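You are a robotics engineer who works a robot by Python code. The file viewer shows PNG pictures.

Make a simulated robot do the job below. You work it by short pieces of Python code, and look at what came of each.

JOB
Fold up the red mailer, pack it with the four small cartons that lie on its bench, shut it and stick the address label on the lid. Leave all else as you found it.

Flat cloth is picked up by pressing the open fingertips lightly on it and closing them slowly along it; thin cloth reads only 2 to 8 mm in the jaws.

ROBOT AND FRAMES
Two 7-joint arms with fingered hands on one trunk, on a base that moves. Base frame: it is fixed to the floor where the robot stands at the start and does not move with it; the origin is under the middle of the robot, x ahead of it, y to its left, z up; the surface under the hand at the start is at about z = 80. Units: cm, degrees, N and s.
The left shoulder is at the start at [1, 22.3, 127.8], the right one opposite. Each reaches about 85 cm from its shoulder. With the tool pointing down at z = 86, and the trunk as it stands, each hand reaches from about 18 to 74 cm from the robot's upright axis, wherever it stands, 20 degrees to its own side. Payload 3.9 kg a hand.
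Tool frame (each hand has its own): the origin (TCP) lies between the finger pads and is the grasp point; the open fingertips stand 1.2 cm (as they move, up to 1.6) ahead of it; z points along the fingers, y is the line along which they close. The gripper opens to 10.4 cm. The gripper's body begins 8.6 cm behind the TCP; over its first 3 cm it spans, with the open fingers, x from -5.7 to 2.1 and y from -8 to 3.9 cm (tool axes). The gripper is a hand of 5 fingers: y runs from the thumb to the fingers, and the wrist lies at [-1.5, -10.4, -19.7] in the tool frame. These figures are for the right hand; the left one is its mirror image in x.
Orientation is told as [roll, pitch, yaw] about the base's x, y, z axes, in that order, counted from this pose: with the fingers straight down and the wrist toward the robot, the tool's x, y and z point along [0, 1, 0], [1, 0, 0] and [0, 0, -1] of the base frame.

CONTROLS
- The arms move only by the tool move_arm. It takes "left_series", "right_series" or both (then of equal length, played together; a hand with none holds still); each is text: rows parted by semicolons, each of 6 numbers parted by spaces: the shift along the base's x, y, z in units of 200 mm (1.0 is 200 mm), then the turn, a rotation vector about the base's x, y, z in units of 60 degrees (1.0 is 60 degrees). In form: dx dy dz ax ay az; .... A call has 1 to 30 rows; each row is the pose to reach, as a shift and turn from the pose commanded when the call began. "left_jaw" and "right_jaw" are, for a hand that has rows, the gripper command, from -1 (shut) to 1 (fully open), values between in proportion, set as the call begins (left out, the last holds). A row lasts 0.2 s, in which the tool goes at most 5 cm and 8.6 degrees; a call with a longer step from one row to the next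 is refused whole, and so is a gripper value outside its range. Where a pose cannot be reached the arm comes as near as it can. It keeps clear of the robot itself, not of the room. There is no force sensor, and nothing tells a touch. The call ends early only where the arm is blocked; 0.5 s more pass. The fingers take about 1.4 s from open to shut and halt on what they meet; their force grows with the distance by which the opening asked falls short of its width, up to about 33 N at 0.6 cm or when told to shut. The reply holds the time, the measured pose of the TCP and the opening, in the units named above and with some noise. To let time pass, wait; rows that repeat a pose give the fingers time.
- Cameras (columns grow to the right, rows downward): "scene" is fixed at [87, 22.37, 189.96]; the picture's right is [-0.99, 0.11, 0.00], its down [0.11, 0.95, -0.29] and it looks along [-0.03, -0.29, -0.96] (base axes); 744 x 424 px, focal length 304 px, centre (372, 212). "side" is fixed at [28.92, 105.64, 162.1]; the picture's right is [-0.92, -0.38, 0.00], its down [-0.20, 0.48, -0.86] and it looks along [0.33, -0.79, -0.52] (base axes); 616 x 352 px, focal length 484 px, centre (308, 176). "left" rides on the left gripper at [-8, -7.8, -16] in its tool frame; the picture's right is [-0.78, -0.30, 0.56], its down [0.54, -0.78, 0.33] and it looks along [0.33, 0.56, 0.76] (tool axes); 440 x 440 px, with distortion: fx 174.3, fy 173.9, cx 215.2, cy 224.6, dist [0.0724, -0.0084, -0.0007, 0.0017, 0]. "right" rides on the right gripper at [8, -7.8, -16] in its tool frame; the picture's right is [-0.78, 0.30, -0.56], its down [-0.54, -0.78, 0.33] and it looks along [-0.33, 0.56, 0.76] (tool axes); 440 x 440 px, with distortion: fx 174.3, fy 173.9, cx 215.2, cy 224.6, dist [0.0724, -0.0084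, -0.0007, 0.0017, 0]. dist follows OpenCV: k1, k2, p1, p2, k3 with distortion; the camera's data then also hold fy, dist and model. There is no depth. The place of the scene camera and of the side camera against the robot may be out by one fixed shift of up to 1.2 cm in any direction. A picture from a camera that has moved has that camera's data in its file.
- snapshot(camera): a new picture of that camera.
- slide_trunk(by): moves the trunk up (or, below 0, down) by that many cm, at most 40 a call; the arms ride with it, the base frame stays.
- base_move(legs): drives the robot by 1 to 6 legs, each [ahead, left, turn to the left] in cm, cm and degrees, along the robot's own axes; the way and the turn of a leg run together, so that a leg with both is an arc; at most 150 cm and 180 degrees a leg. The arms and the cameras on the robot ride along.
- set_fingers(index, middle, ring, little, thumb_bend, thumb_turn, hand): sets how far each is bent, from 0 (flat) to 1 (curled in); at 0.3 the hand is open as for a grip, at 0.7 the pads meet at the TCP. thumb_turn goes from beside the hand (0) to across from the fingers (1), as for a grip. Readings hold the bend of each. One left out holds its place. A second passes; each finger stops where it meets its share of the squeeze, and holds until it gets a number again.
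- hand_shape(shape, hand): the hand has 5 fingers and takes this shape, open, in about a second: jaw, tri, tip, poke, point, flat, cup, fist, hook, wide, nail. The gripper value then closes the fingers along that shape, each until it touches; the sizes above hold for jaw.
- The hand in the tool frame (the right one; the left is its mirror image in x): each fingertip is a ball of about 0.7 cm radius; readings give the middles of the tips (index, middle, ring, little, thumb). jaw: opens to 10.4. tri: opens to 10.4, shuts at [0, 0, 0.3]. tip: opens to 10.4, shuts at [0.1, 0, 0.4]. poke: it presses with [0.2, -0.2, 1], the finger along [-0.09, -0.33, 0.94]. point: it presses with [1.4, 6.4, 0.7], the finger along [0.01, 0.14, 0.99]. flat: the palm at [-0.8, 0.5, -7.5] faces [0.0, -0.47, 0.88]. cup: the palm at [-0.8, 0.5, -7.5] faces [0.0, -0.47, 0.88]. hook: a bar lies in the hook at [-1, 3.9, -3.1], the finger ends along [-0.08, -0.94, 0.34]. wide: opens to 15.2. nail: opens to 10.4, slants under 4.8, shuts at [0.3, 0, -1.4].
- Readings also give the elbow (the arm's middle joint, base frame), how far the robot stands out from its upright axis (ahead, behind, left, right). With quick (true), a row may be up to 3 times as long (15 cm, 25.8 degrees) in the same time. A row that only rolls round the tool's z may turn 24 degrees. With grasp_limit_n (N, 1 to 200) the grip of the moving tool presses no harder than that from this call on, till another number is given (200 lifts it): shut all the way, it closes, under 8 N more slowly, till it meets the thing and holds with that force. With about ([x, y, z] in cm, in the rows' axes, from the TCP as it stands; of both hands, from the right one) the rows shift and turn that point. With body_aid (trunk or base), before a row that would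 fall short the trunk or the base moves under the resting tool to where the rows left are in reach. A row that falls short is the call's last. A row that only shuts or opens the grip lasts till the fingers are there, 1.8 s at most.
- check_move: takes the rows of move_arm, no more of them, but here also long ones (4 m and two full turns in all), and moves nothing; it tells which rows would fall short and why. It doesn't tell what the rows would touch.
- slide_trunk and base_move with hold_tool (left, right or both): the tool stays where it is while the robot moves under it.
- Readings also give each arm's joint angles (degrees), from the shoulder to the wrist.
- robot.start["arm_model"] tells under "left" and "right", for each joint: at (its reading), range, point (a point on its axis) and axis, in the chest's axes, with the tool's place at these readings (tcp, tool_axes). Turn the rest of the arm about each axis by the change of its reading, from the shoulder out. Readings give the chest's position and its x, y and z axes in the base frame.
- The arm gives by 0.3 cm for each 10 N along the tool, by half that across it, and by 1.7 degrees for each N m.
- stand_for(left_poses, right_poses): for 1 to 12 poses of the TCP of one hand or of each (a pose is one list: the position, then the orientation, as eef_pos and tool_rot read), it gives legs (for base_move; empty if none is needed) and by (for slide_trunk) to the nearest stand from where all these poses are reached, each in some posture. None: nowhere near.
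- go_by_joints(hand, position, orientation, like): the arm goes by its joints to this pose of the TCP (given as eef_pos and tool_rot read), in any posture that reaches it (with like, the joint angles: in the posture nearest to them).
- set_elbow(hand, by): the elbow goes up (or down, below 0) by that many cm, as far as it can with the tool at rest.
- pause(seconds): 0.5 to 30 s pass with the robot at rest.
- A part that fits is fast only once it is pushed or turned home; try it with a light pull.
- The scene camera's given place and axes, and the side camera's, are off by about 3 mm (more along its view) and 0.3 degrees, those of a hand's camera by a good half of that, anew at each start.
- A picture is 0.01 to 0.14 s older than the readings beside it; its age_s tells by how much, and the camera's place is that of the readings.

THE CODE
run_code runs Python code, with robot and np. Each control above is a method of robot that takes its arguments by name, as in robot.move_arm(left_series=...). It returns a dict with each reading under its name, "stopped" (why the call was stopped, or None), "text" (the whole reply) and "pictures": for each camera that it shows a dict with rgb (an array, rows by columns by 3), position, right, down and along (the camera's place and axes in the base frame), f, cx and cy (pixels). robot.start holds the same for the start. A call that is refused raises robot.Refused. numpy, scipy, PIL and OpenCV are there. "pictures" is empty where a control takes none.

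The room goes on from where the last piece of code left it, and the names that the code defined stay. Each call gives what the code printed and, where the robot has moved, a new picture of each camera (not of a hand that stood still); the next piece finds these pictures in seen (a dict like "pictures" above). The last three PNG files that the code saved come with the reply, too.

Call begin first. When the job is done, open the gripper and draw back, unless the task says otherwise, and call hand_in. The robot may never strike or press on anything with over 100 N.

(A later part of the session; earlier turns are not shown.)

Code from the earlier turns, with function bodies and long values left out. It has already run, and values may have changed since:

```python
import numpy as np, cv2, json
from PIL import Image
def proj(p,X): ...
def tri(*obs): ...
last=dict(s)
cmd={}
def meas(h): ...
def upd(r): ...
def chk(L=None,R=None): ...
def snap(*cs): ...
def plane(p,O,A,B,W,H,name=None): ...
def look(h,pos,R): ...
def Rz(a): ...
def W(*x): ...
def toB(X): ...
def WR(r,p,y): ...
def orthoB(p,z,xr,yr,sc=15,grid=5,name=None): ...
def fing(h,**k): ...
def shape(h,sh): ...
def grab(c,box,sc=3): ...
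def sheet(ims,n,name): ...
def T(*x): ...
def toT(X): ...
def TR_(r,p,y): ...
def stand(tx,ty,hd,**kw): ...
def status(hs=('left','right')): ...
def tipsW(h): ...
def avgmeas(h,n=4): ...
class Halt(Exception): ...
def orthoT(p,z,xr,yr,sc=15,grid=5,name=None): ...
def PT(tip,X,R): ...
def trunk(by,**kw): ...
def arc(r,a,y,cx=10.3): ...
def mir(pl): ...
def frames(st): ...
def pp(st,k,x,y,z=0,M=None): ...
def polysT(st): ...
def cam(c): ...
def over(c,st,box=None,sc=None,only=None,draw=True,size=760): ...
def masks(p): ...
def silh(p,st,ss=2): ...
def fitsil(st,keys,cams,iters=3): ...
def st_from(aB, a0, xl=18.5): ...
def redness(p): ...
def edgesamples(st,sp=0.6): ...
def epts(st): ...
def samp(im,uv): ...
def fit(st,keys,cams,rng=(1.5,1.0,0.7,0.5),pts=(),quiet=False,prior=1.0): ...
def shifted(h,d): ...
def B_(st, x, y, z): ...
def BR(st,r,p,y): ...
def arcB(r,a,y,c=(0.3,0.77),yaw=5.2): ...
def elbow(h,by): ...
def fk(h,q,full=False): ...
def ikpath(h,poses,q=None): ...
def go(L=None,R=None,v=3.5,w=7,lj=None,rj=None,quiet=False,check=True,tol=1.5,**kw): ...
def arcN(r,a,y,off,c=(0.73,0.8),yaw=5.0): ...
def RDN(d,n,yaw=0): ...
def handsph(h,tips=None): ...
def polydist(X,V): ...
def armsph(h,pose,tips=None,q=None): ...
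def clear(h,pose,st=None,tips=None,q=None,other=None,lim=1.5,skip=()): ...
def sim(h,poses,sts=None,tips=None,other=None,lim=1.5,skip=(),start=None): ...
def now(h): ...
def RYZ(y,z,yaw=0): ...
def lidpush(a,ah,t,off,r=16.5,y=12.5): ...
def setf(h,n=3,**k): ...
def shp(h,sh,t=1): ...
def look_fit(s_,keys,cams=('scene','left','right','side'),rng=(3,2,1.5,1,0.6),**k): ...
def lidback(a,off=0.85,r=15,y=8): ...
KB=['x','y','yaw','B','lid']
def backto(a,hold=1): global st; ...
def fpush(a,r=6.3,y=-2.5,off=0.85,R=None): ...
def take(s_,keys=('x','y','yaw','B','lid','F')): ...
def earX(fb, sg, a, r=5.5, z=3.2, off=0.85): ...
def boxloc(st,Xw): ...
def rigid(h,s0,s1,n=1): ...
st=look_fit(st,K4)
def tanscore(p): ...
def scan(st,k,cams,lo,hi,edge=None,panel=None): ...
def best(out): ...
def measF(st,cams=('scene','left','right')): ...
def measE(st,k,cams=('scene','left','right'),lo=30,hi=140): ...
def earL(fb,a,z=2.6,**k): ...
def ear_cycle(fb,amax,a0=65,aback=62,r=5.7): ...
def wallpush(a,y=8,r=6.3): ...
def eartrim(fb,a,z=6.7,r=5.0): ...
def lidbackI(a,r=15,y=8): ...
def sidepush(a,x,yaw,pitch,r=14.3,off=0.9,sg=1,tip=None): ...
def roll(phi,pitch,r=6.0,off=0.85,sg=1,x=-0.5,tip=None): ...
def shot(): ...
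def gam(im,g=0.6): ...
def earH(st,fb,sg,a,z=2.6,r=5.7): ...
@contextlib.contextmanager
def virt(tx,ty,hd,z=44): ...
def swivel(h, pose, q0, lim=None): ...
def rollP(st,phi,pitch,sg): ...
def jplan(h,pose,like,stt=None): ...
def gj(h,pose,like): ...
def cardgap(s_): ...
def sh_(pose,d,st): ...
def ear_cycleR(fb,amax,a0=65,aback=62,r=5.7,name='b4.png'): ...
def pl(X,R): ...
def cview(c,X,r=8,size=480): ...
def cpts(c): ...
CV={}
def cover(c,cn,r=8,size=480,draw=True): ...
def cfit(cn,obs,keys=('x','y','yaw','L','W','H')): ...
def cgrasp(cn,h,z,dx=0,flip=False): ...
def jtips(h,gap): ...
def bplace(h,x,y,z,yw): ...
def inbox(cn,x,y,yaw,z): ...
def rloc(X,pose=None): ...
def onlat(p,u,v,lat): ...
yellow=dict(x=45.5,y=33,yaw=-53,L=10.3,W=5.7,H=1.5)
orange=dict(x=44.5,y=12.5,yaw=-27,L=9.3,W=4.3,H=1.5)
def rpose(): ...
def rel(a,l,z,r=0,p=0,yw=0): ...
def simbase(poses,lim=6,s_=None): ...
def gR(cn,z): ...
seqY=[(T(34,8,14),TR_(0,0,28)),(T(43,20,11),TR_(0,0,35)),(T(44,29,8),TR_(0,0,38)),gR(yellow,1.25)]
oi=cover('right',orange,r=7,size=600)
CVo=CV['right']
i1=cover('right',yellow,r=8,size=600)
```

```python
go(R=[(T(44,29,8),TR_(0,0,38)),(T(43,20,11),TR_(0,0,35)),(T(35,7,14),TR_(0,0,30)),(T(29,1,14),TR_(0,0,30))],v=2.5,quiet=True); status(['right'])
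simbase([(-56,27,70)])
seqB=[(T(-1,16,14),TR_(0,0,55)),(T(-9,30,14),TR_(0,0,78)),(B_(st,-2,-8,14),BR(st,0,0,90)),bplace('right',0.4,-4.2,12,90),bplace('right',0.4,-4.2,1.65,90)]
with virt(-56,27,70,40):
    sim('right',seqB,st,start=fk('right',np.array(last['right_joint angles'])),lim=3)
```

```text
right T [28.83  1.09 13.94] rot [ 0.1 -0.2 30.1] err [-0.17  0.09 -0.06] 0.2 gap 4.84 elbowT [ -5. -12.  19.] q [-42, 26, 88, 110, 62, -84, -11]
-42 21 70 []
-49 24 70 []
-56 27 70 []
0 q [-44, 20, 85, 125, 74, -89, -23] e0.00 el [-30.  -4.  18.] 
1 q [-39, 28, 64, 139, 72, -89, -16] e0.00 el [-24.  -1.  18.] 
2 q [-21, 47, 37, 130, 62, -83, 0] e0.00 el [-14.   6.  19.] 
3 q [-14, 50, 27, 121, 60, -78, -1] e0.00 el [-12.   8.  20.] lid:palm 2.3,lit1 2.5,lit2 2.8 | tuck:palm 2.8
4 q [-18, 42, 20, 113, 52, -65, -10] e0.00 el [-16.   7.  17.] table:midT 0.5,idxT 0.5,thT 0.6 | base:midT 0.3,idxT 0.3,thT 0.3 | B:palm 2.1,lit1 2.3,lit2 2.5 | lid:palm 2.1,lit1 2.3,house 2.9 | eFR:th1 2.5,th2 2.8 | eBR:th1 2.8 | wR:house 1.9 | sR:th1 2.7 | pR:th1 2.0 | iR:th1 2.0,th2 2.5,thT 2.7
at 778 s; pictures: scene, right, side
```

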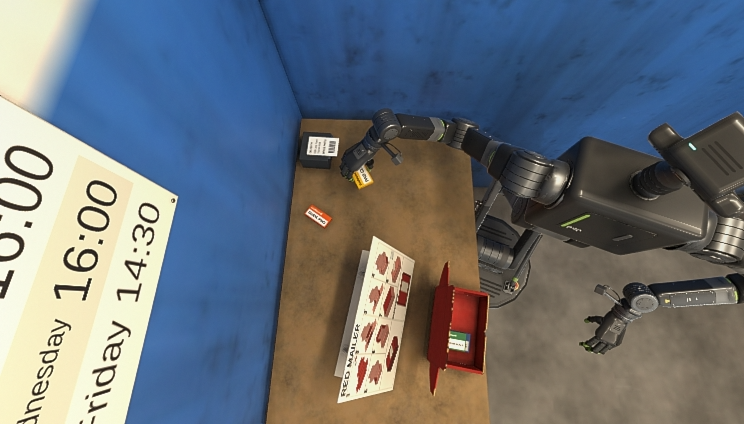

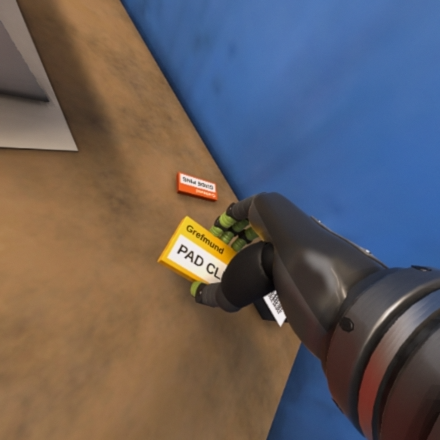

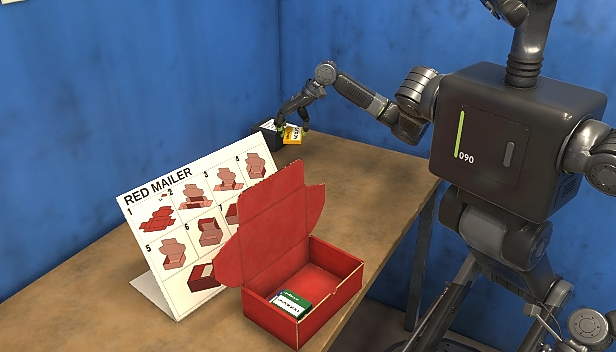

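```python
stand(-56,27,70)
take(look_fit(st,KB),KB)
seqB=[(T(-1,16,14),TR_(0,0,55)),(T(-9,30,14),TR_(0,0,78)),(B_(st,-2,-8,14),BR(st,0,0,90)),bplace('right',0.2,-4.2,11,90)]
go(R=seqB,v=2.5,quiet=True); status(['right'])
take(look_fit(st,KB),KB)
print(clear('right',bplace('right',0.2,-4.2,1.65,90),st,None,last['right_joint angles'],lim=3))
sheet([over('right',st,size=600,only=['base','F','B','iL','iR']),over('scene',st,size=600,only=['base','F','B','iL','iR'])],2,'c17.png')
```

```text
stop None robot at T [-56.21  26.85] 70.0 out [32.2, 36.0, 60.0, 73.5]
fit n [256, 3, 333] rms 0.68 x=-4.1(0.0) y=49.9(0.0) yaw=-9.4(0.1) B=86.3(0.4) lid=2.5(0.6)
right T [-4.86 45.72 10.87] rot [-0.1 -0.  80.6] err [ 0.13 -0.06 -0.13] 0.1 gap 4.84 elbowT [-13.   8.  19.] q [-16, 48, 29, 122, 59, -77, -2]
fit n [208, 327, 298] rms 0.88 x=-4.3(0.0) y=50.0(0.0) yaw=-9.1(0.1) B=84.8(0.4) lid=4.0(0.6)
table:midT 0.5,idxT 0.5,thT 0.6 | base:midT 0.3,idxT 0.3,thT 0.3 | B:palm 2.6,lit1 2.7,lit2 2.8 | lid:palm 2.5,lit1 2.7 | eFR:th1 2.5,th2 2.8 | eBR:th1 2.9 | wR:house 2.4 | sR:th1 2.7 | pR:th1 2.0 | iR:th1 2.0,th2 2.5,thT 2.7
at 785 s; pictures: scene, right, left, side, c17.png
```

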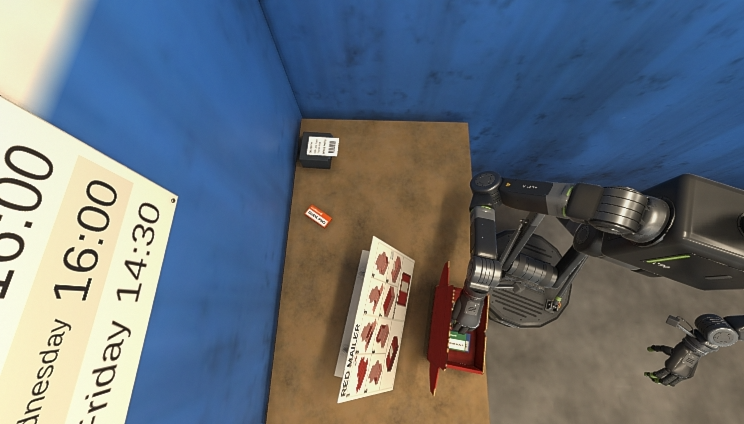

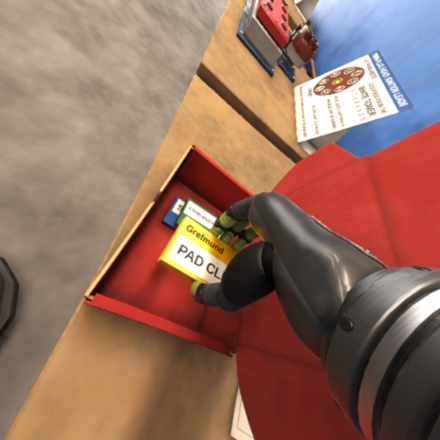

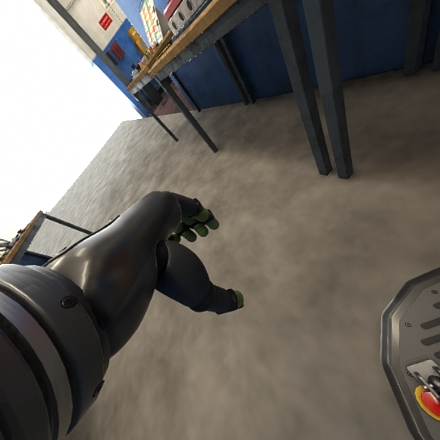

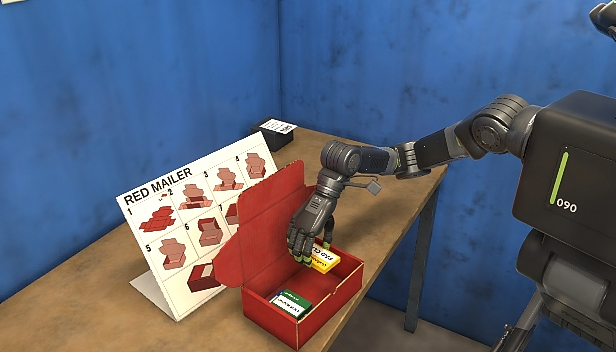

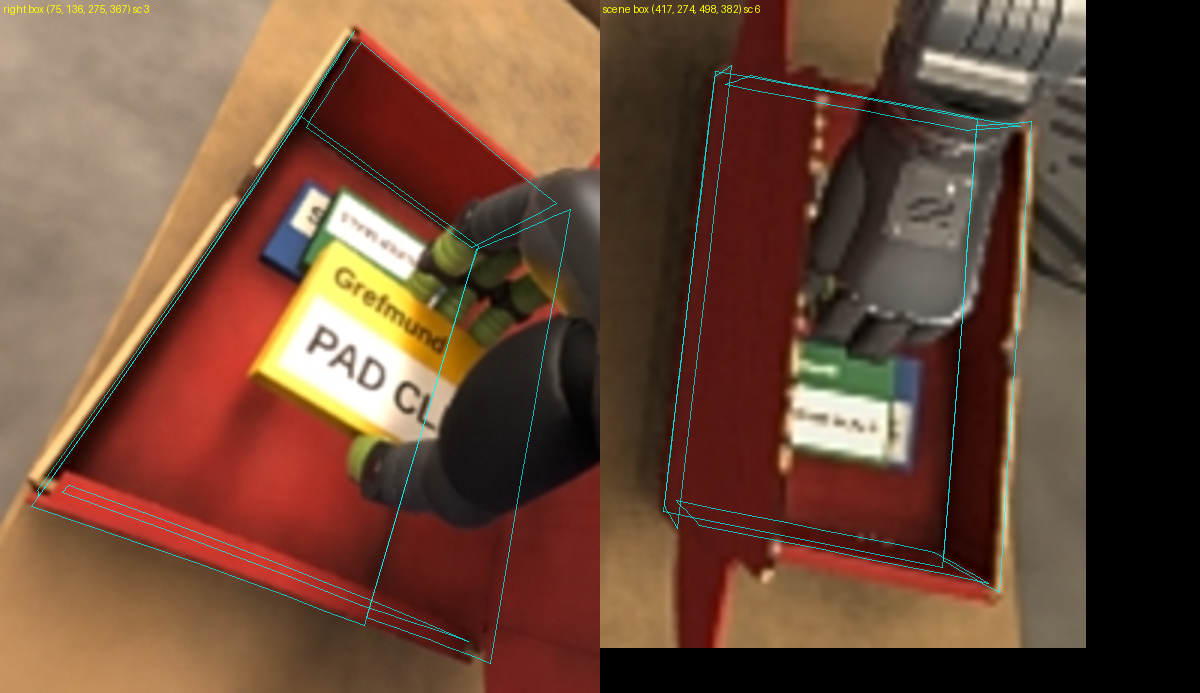

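```python
go(R=bplace('right',0.3,-4.7,5,90),v=1.5,quiet=True); go(R=bplace('right',0.3,-4.7,1.65,90),v=0.7)
go(R=[cmd['right']]*2,rj=0.35,quiet=True); print(last['right_fingertips'])
go(R=bplace('right',0.0,-4.7,12,90),v=1.5)
take(look_fit(st,KB),KB)
sheet([cover('right',inbox(yellow,0.3,-4.8,0,0.3),r=13,size=600),cover('scene',inbox(yellow,0.3,-4.8,0,0.3),r=13,size=600)],2,'c18.png')
```

```text
right T [-5.04 45.26  1.52] rot [-0.1 -0.3 81. ] err [ 0.15 -0.09 -0.13] 0.3 gap 4.84 elbowT [-16.   7.  17.] q [-19, 41, 22, 114, 52, -65, -11]
[[0.61, 4.18, 0.37], [-1.04, 4.47, 0.35], [-2.72, 4.18, 0.04], [-4.3, 4.46, -1.28], [-0.02, -4.43, 0.29]]
right T [-5.3  45.43 11.93] rot [-0.1 -0.3 81. ] err [ 0.18  0.03 -0.07] 0.3 gap 7.18 elbowT [-13.   8.  19.] q [-16, 48, 30, 124, 60, -78, -2]
fit n [196, 316, 297] rms 0.67 x=-4.1(0.0) y=50.0(0.0) yaw=-9.4(0.1) B=86.4(0.4) lid=2.3(0.6)
at 792 s; pictures: scene, right, side, c18.png
```

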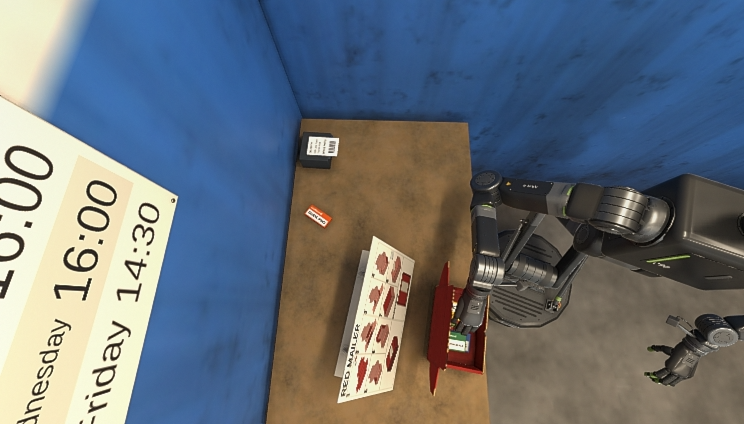

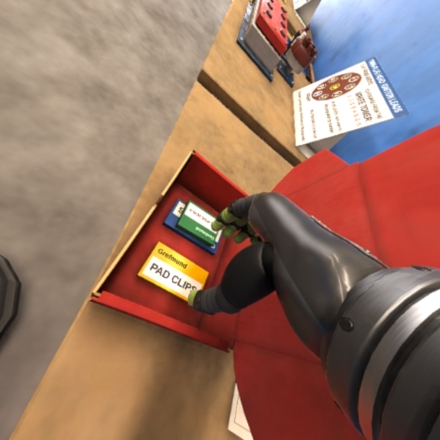

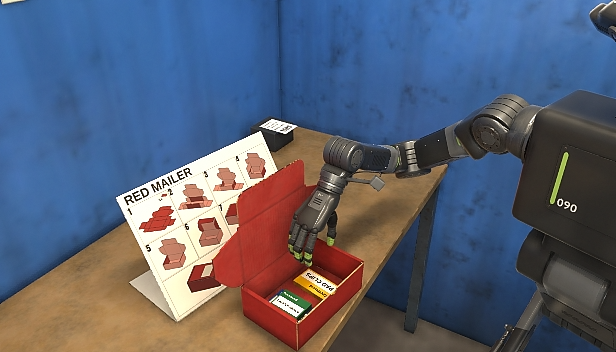

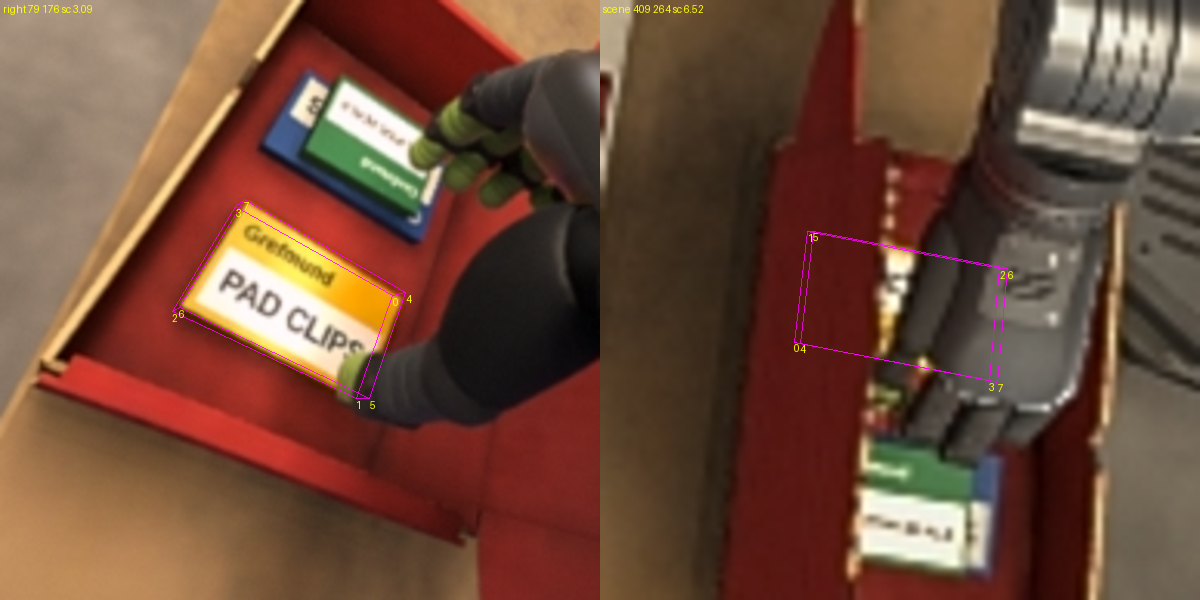

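```python
go(R=[(B_(st,-2,-8,14),BR(st,0,0,90)),(T(-9,30,14),TR_(0,0,78)),(T(-1,16,14),TR_(0,0,55)),(T(8.5,10,14),TR_(0,0,30))],v=3,quiet=True); status(['right'])
simbase([(-36,18,70)])
```

```text
right T [ 8.67  9.99 13.96] rot [ 0.1  0.1 30. ] err [ 0.17 -0.01 -0.04] 0.1 gap 7.18 elbowT [-26.  -3.  20.] q [-43, 27, 88, 109, 62, -83, -10]
-50 24 70 []
-43 21 70 []
-36 18 70 []
at 796 s; pictures: scene, right, side
```

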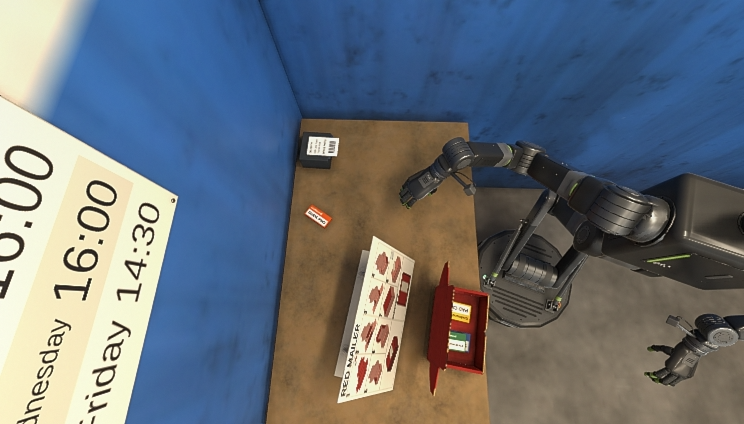

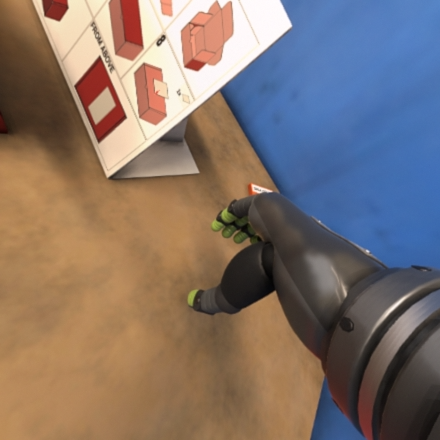

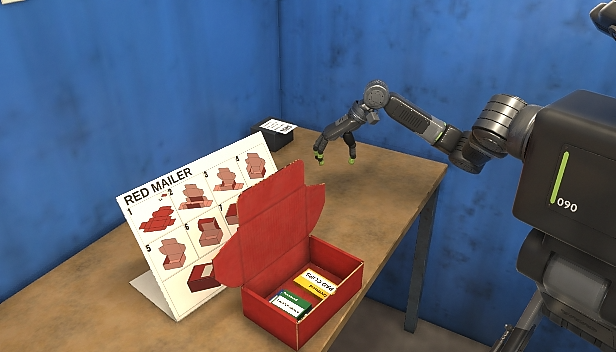

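```python
stand(-36,18,70)
w=[(T(30,-10,15),TR_(0,0,-35))]
sim('right',w,st,lim=4); go(R=w); snap('right','scene','side'); D1=cam('right'); DS=cam('scene'); DD=cam('side')
w=[(T(31,-19,12),TR_(0,-15,-20))]
sim('right',w,st,lim=4); chk(R=w)
Image.fromarray(D1['rgb']).resize((1100,1100),Image.BICUBIC).save('d1.png')
```

```text
stop None robot at T [-35.94  18.08] 70.2 out [32.2, 36.0, 59.9, 74.0]
0 q [-40, 28, 90, 110, 24, -98, 41] e0.00 el [ -5. -11.  19.] 
  elbow y -11.2 pred -11.6;right T [29.98 -9.89 15.1 ] rot [  0.   -0.1 -35. ] err [-0.02  0.11  0.1 ] 0.1 gap 7.18 elbowT [ -5. -10.  19.] q [-39, 28, 90, 110, 23, -98, 40]
0 q [-42, 16, 96, 102, 33, -63, 16] e0.00 el [-12. -12.  18.] 
every row is in reach
right fingertips at the last pose, as now bent (base frame): [[90.4, -43.0, 92.7], [89.7, -44.6, 92.7], [88.7, -45.9, 93.1], [88.0, -47.3, 94.4], [82.7, -39.7, 90.6]]
at 802 s; pictures: scene, right, left, side, d1.png
```

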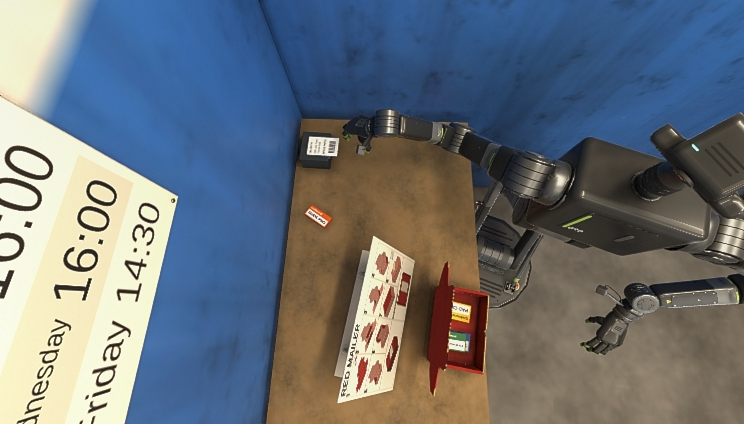

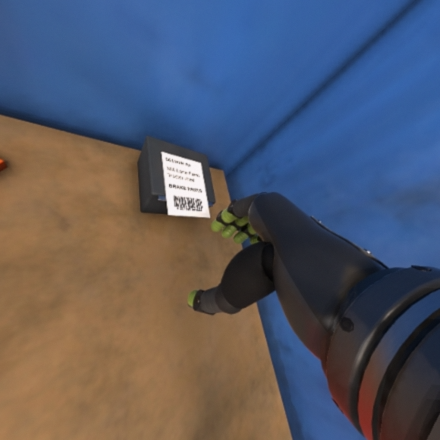

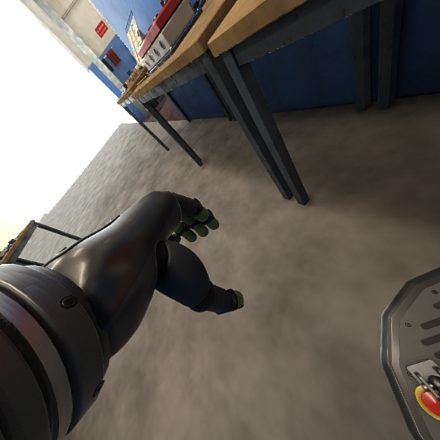

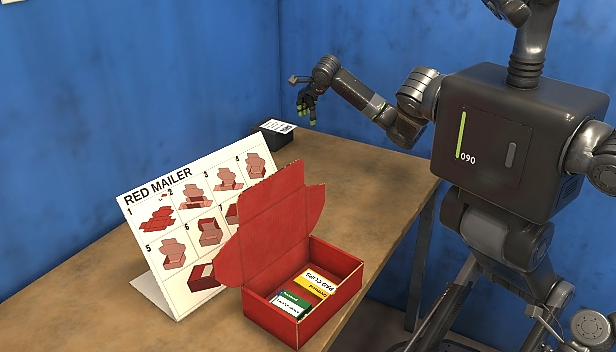

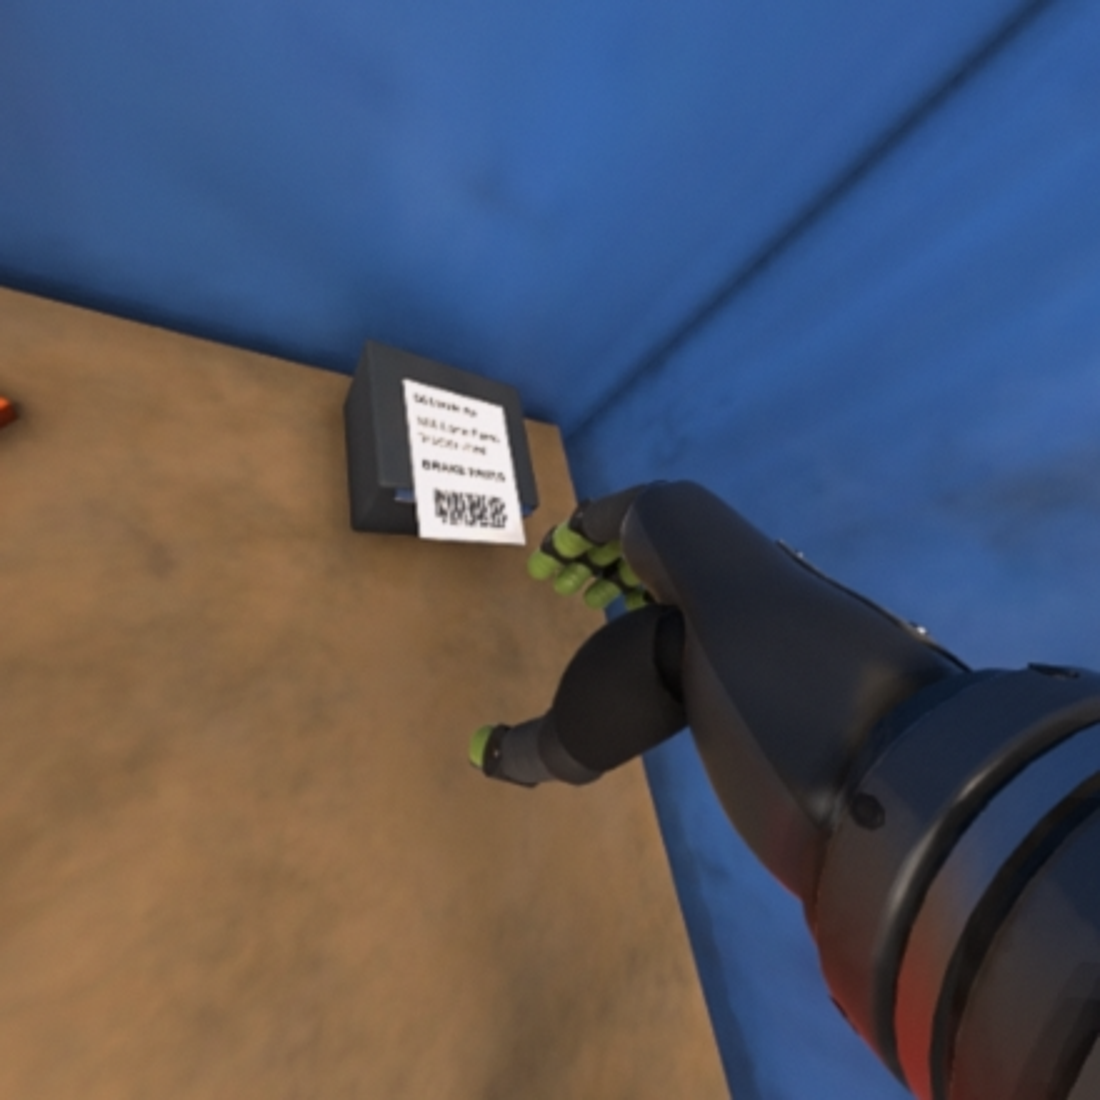

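```python
w=[(T(30,-17,7),TR_(0,-30,-18))]
sim('right',w,st,lim=4); go(R=w); snap('right'); D2=cam('right')
def zoom(p,box,sc): return Image.fromarray(p['rgb'][box[1]:box[3],box[0]:box[2]]).resize((int((box[2]-box[0])*sc),int((box[3]-box[1])*sc)),Image.BICUBIC)
uv=proj(D2,T(42,-13,6)).astype(int); bx2=(max(0,uv[0]-65),max(0,uv[1]-65),max(0,uv[0]-65)+130,max(0,uv[1]-65)+130); print(bx2)
sheet([gam(zoom(D1,(125,120,255,250),5)),gam(zoom(D2,bx2,5)),gam(zoom(DS,(290,120,355,185),10)),gam(zoom(DD,(240,105,305,170),10))],2,'d2.png')
```

```text
0 q [-38, 3, 86, 105, 20, -36, 22] e0.00 el [-18.  -9.  15.] table:thT 3.7
  elbow y -9.2 pred -9.6;right T [ 29.9  -16.95   7.  ] rot [  0.  -30.  -17.9] err [-0.1   0.05  0.  ] 0.1 gap 7.18 elbowT [-18.  -8.  15.] q [-38, 3, 86, 105, 20, -36, 22]
(np.int64(103), np.int64(125), np.int64(233), np.int64(255))
at 804 s; pictures: scene, right, side, d2.png
```

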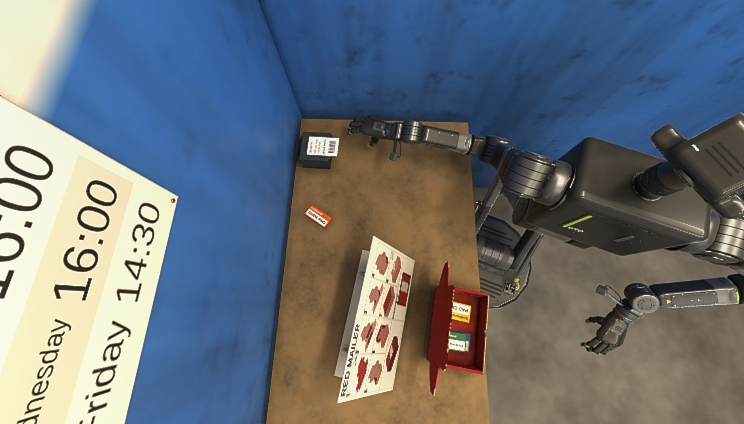

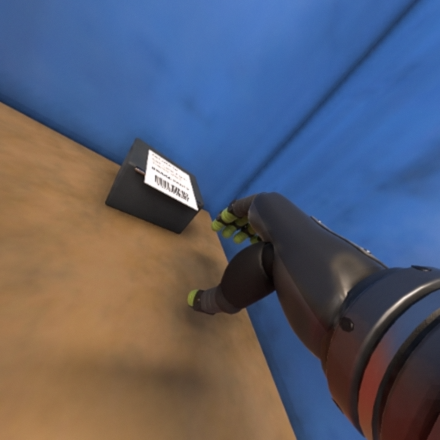

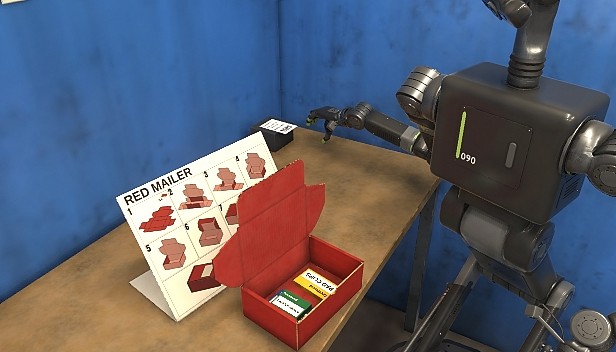

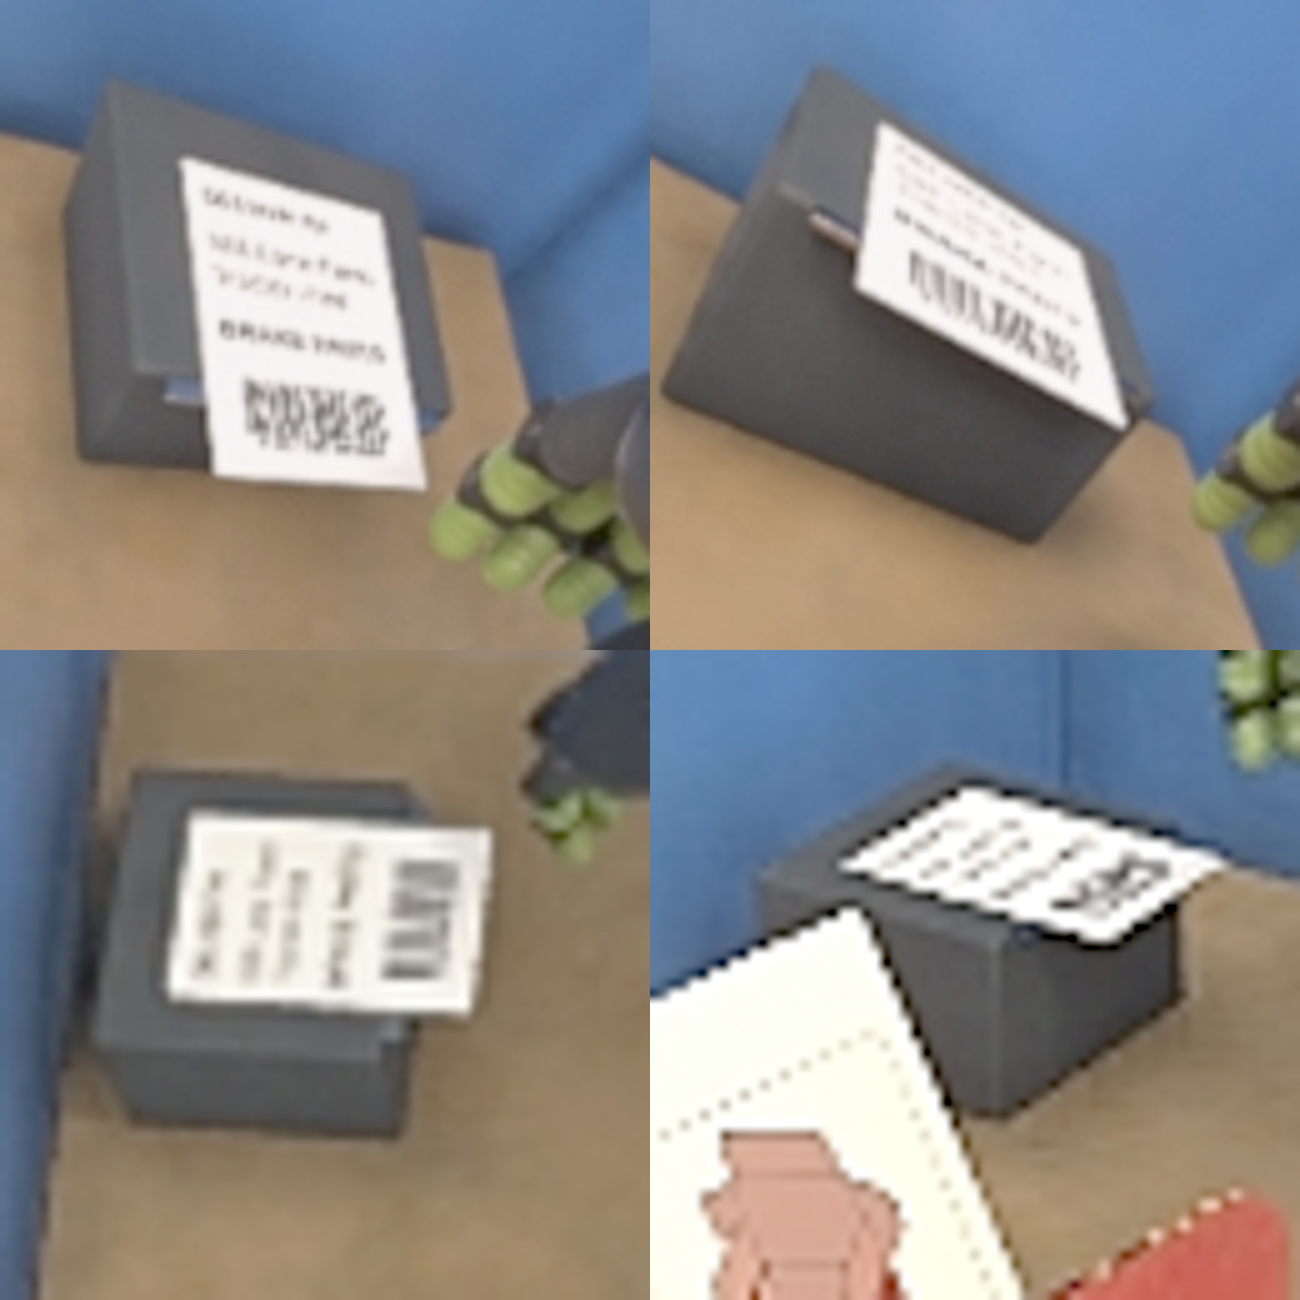

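```python
LC={}
for nm,a,b,c,d in (('BL',(181,156),(229,122),(166,350),(185,216)),('BR',(381,214),(422,243),(190,163),(315,133)),('FR',(426,491),(478,429),(493,180),(583,212)),('FL',(213,476),(205,289),(471,366),(462,298))):
    obs=[(D1,125+a[0]/5,120+a[1]/5),(D2,103+b[0]/5,125+b[1]/5),(DS,290+c[0]/10,120+c[1]/10),(DD,240+d[0]/10,105+d[1]/10)]
    X,e=tri(*obs); X2,e2=tri(*obs[:2]); X3,e3=tri(*(obs[:2]*3+obs[2:])); LC[nm]=toT(X3); print(nm,toT(X),np.round(e,2),'hand only',toT(X2),np.round(e2,2),'w',toT(X3))
for nm,a,b in (('dFLtop',(133,367),(131,187)),('dFLbot',(79,461),(12,392)),('dBLtop',(113,79),(170,63)),('barL',(166,400),(160,222))):
    X,e=tri((D1,125+a[0]/5,120+a[1]/5),(D2,103+b[0]/5,125+b[1]/5)); print(nm,toT(X),np.round(e,2))
w=[(T(27,-8,12),TR_(0,-15,0)),(T(33,5,13),TR_(0,0,35)),gR(orange,6)]
sim('right',w+[gR(orange,1.3)],st,lim=4); go(R=w,rj=0.4)
snap('right'); cover('right',orange,r=8,size=600).save('c19.png')
```

```text
BL [49.67 -9.21  7.44] [0.07 0.13 0.23 0.33] hand only [49.76 -9.34  7.33] [0. 0.] w [49.71 -9.29  7.38]
BR [ 49.18 -16.73   7.8 ] [0.19 0.25 0.12 0.3 ] hand only [ 49.01 -16.65   7.73] [0.17 0.17] w [ 49.15 -16.72   7.73]
FR [ 37.62 -16.45   7.57] [0.09 0.06 0.06 0.08] hand only [ 37.69 -16.49   7.45] [0.04 0.04] w [ 37.65 -16.47   7.52]
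FL [38.02 -8.8   7.35] [0.08 0.04 0.03 0.06] hand only [38.13 -8.83  7.28] [0.03 0.03] w [38.06 -8.81  7.33]
dFLtop [41.72 -6.97  7.06] [0.07 0.07]
dFLbot [41.52 -6.91  0.18] [0.02 0.02]
dBLtop [52.31 -7.46  7.16] [0.03 0.03]
barL [40.67 -7.77  7.09] [0.02 0.02]
0 q [-57, 9, 83, 118, 45, -53, 19] e0.00 el [-17. -16.  23.] 
1 q [-65, 39, 78, 101, 75, -60, -4] e0.00 el [ -1. -16.  30.] 
2 q [-42, 64, 50, 59, 97, -55, -45] e0.00 el [11. -6. 30.] 
3 q [-33, 63, 39, 53, 100, -51, -51] e0.00 el [11. -4. 28.] table:midT 0.2,idxT 0.2,thT 0.2
  elbow y -13.3 pred -17.5;  elbow y -10.3 pred -10.5;right T [43.97 13.15  6.13] rot [-0.  -0.1 56.7] err [-0.18  0.09  0.13] 0.1 gap 7.38 elbowT [10. -4. 25.] q [-28, 58, 54, 60, 81, -65, -44]
at 809 s; pictures: scene, right, side, c19.png
```

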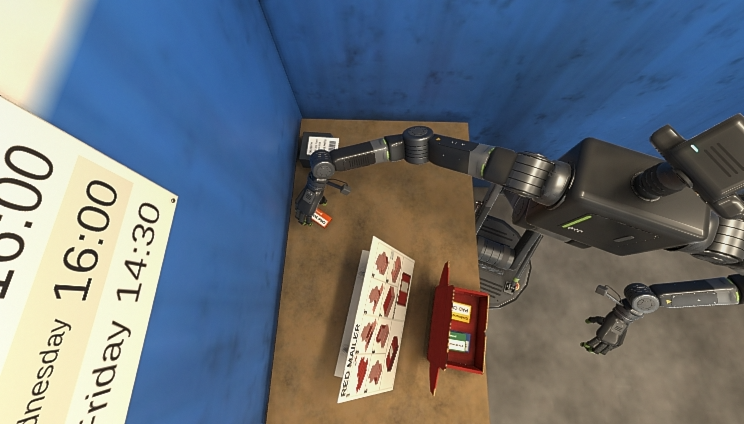

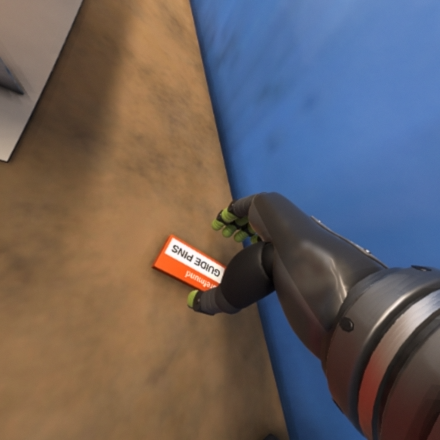

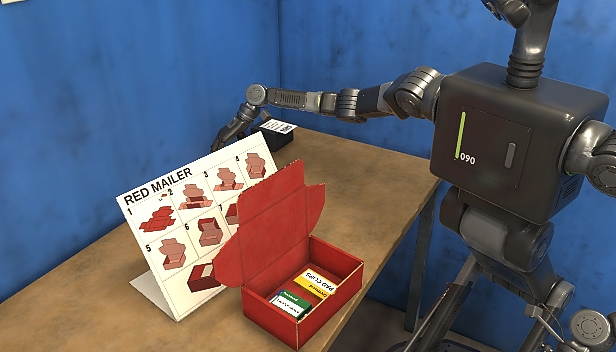

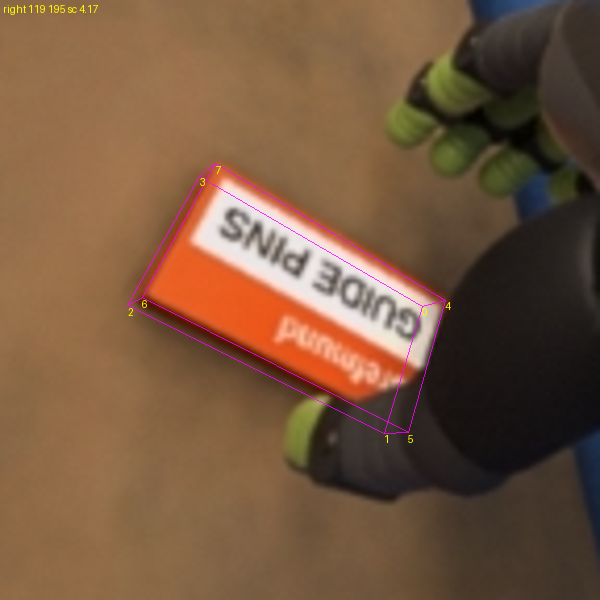

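```python
go(R=gR(orange,1.25),v=1.2)
go(R=[cmd['right']]*2,rj=-1,grasp_limit_n=15,quiet=True); upd(robot.pause(seconds=0.5)); status(['right']); print(last['right_fingertips'])
go(R=gR(orange,5),v=1.2,quiet=True); snap('right'); i1=cover('right',dict(orange,z=3.75),r=8,size=600)
if last['right_finger_gap']>3:
    go(R=[gR(orange,11),(T(35,7,14),TR_(0,0,38)),(T(29,1,14),TR_(0,0,30))],v=2.5,quiet=True); status(['right'])
    simbase([(-56,27,70)])
i1.save('c20.png')
```

```text
right T [44.11 13.16  1.18] rot [-0.  -0.1 56.7] err [-0.04  0.1  -0.07] 0.1 gap 7.38 elbowT [10. -3. 24.] q [-22, 56, 48, 54, 81, -60, -50]
right T [44.11 13.17  1.23] rot [-0.1 -0.2 56.7] err [-0.04  0.11 -0.02] 0.2 gap 3.65 elbowT [10. -3. 24.] q [-22, 56, 48, 54, 81, -60, -50]
[[0.61, 2.42, 0.37], [-1.14, 2.39, 0.53], [-2.81, 2.45, 0.0], [-4.3, 1.97, -1.2], [0.1, -3.12, 0.41]]
right T [29.04  1.08 14.02] rot [-0.1 -0.4 29.9] err [0.04 0.08 0.02] 0.4 gap 3.55 elbowT [ -6. -14.  22.] q [-48, 27, 87, 110, 65, -78, -8]
-43 21 70 []
-49 24 70 []
-56 27 70 []
at 818 s; pictures: scene, right, side, c20.png
```

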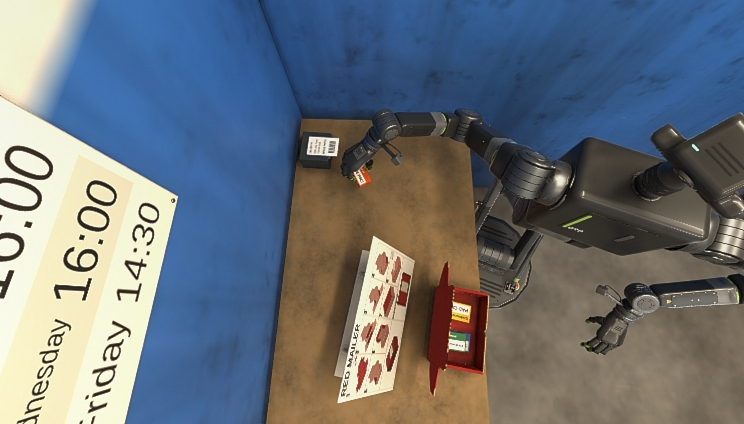

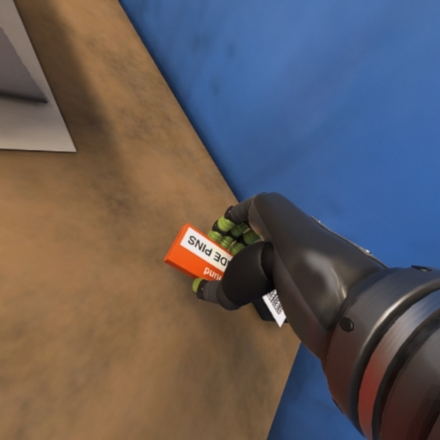

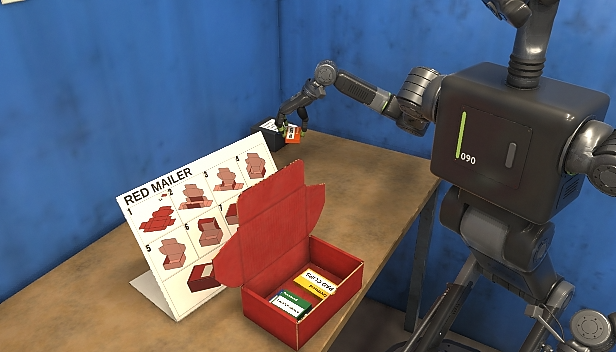

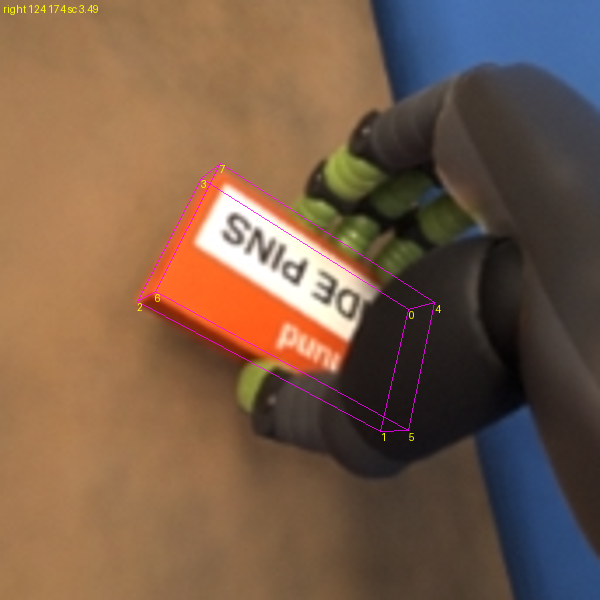

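```python
stand(-56,27,70)
seqB=[(T(-1,16,14),TR_(0,0,55)),(T(-9,30,14),TR_(0,0,78)),(B_(st,-2,-8,14),BR(st,0,0,90)),bplace('right',0.2,-4.5,11,90)]
go(R=seqB,v=2.5,quiet=True); status(['right'])
take(look_fit(st,KB),KB)
if last['right_finger_gap']>3:
    go(R=bplace('right',0.3,-4.5,5.5,90),v=1.5,quiet=True); go(R=bplace('right',0.3,-4.5,3.05,90),v=0.7)
    go(R=[cmd['right']]*2,rj=0.15,quiet=True)
    go(R=bplace('right',-0.3,-4.5,12,90),v=1.5)
take(look_fit(st,KB),KB)
sheet([cover('right',inbox(orange,0.3,-4.8,0,1.7),r=13,size=600),cover('side',inbox(orange,0.3,-4.8,0,1.7),r=13,size=600)],2,'c21.png')
```

```text
stop None robot at T [-56.27  27.16] 70.4 out [32.2, 36.0, 60.0, 73.8]
right T [-5.02 45.42 10.87] rot [-0.3  0.2 80.6] err [ 0.05 -0.15 -0.13] 0.4 gap 3.58 elbowT [-13.   7.  20.] q [-18, 50, 29, 123, 59, -75, -1]
fit n [201, 319, 300] rms 0.78 x=-4.3(0.0) y=50.0(0.0) yaw=-9.3(0.1) B=85.6(0.4) lid=3.2(0.6)
right T [-5.02 45.51  2.92] rot [-0.4  0.1 80.6] err [ 0.06 -0.1  -0.13] 0.4 gap 3.63 elbowT [-15.   7.  18.] q [-20, 44, 22, 116, 52, -65, -7]
right T [-5.61 45.57 11.88] rot [-0.4  0.1 80.6] err [ 0.07 -0.13 -0.12] 0.4 gap 6.0 elbowT [-12.   7.  20.] q [-18, 50, 29, 124, 59, -76, 1]
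fit n [193, 324, 303] rms 0.73 x=-4.1(0.0) y=50.0(0.0) yaw=-9.2(0.1) B=87.0(0.4) lid=1.9(0.6)
at 831 s; pictures: scene, right, left, side, c21.png
```

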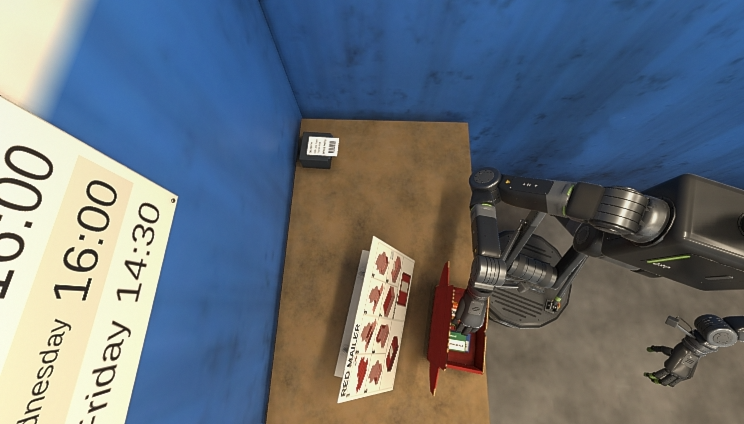

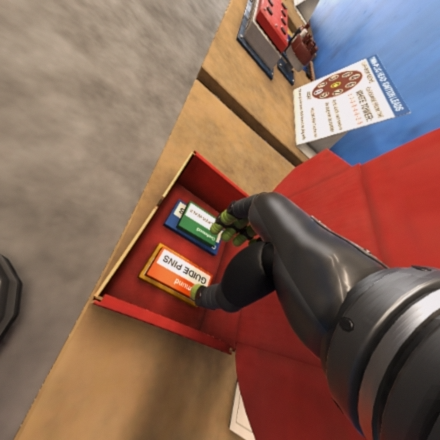

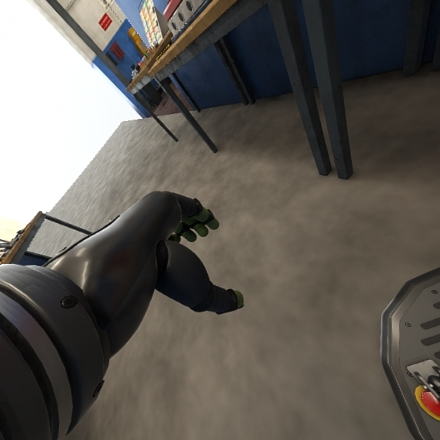

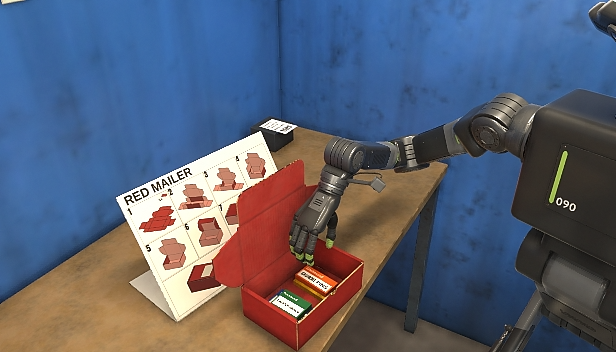

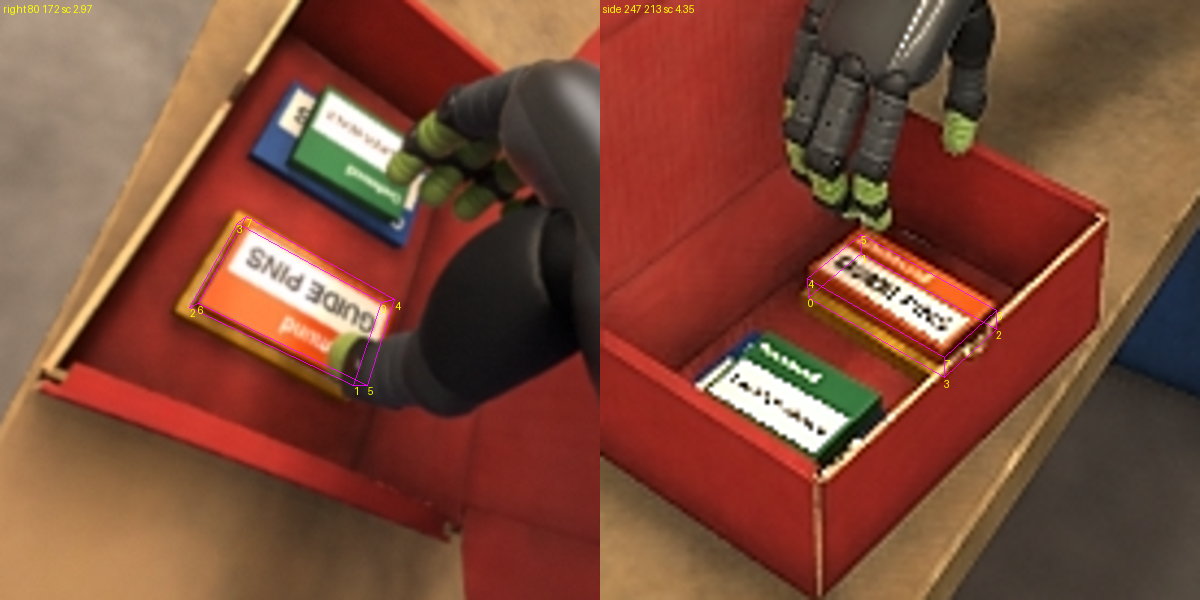

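```python
go(R=[(B_(st,-4,-6,14),BR(st,0,0,90))],v=3,quiet=True)
w=[(T(-18,44,14),TR_(0,-10,78))]
sim('right',w,st,other=now('left'),lim=3); go(R=w)
simbase([(-68,45,70),(-68,45,-9)],lim=8)
```

```text
0 q [-28, 36, 28, 144, 42, -76, 13] e0.26 el [-20.   4.  17.] 
3 rows; right hand would fall short: row 2, 3 (row 2: joint 4 at its end (1 is at the shoulder); short by 0.7 cm and 1.0 degrees; the last pose is in reach with the trunk moved by -30.0 cm; with body_aid the robot looks for a place from which the rows are in reach)
right fingertips at the last pose, as now bent (base frame): [[47.2, 31.0, 94.1], [48.8, 30.4, 94.1], [50.3, 29.9, 94.4], [51.7, 29.3, 95.7], [45.3, 23.8, 92.9]]
Traceback (most recent call last):
  File "code153", line 3, in <module>
    sim('right',w,st,other=now('left'),lim=3); go(R=w)
                                               ~~^^^^^
  File "code28", line 20, in go
    print(N,'rows;',r['text']); raise Halt('not in reach')
                                ^^^^^^^^^^^^^^^^^^^^^^^^^^
Halt: not in reach
at 832 s; pictures: scene, right, side
```

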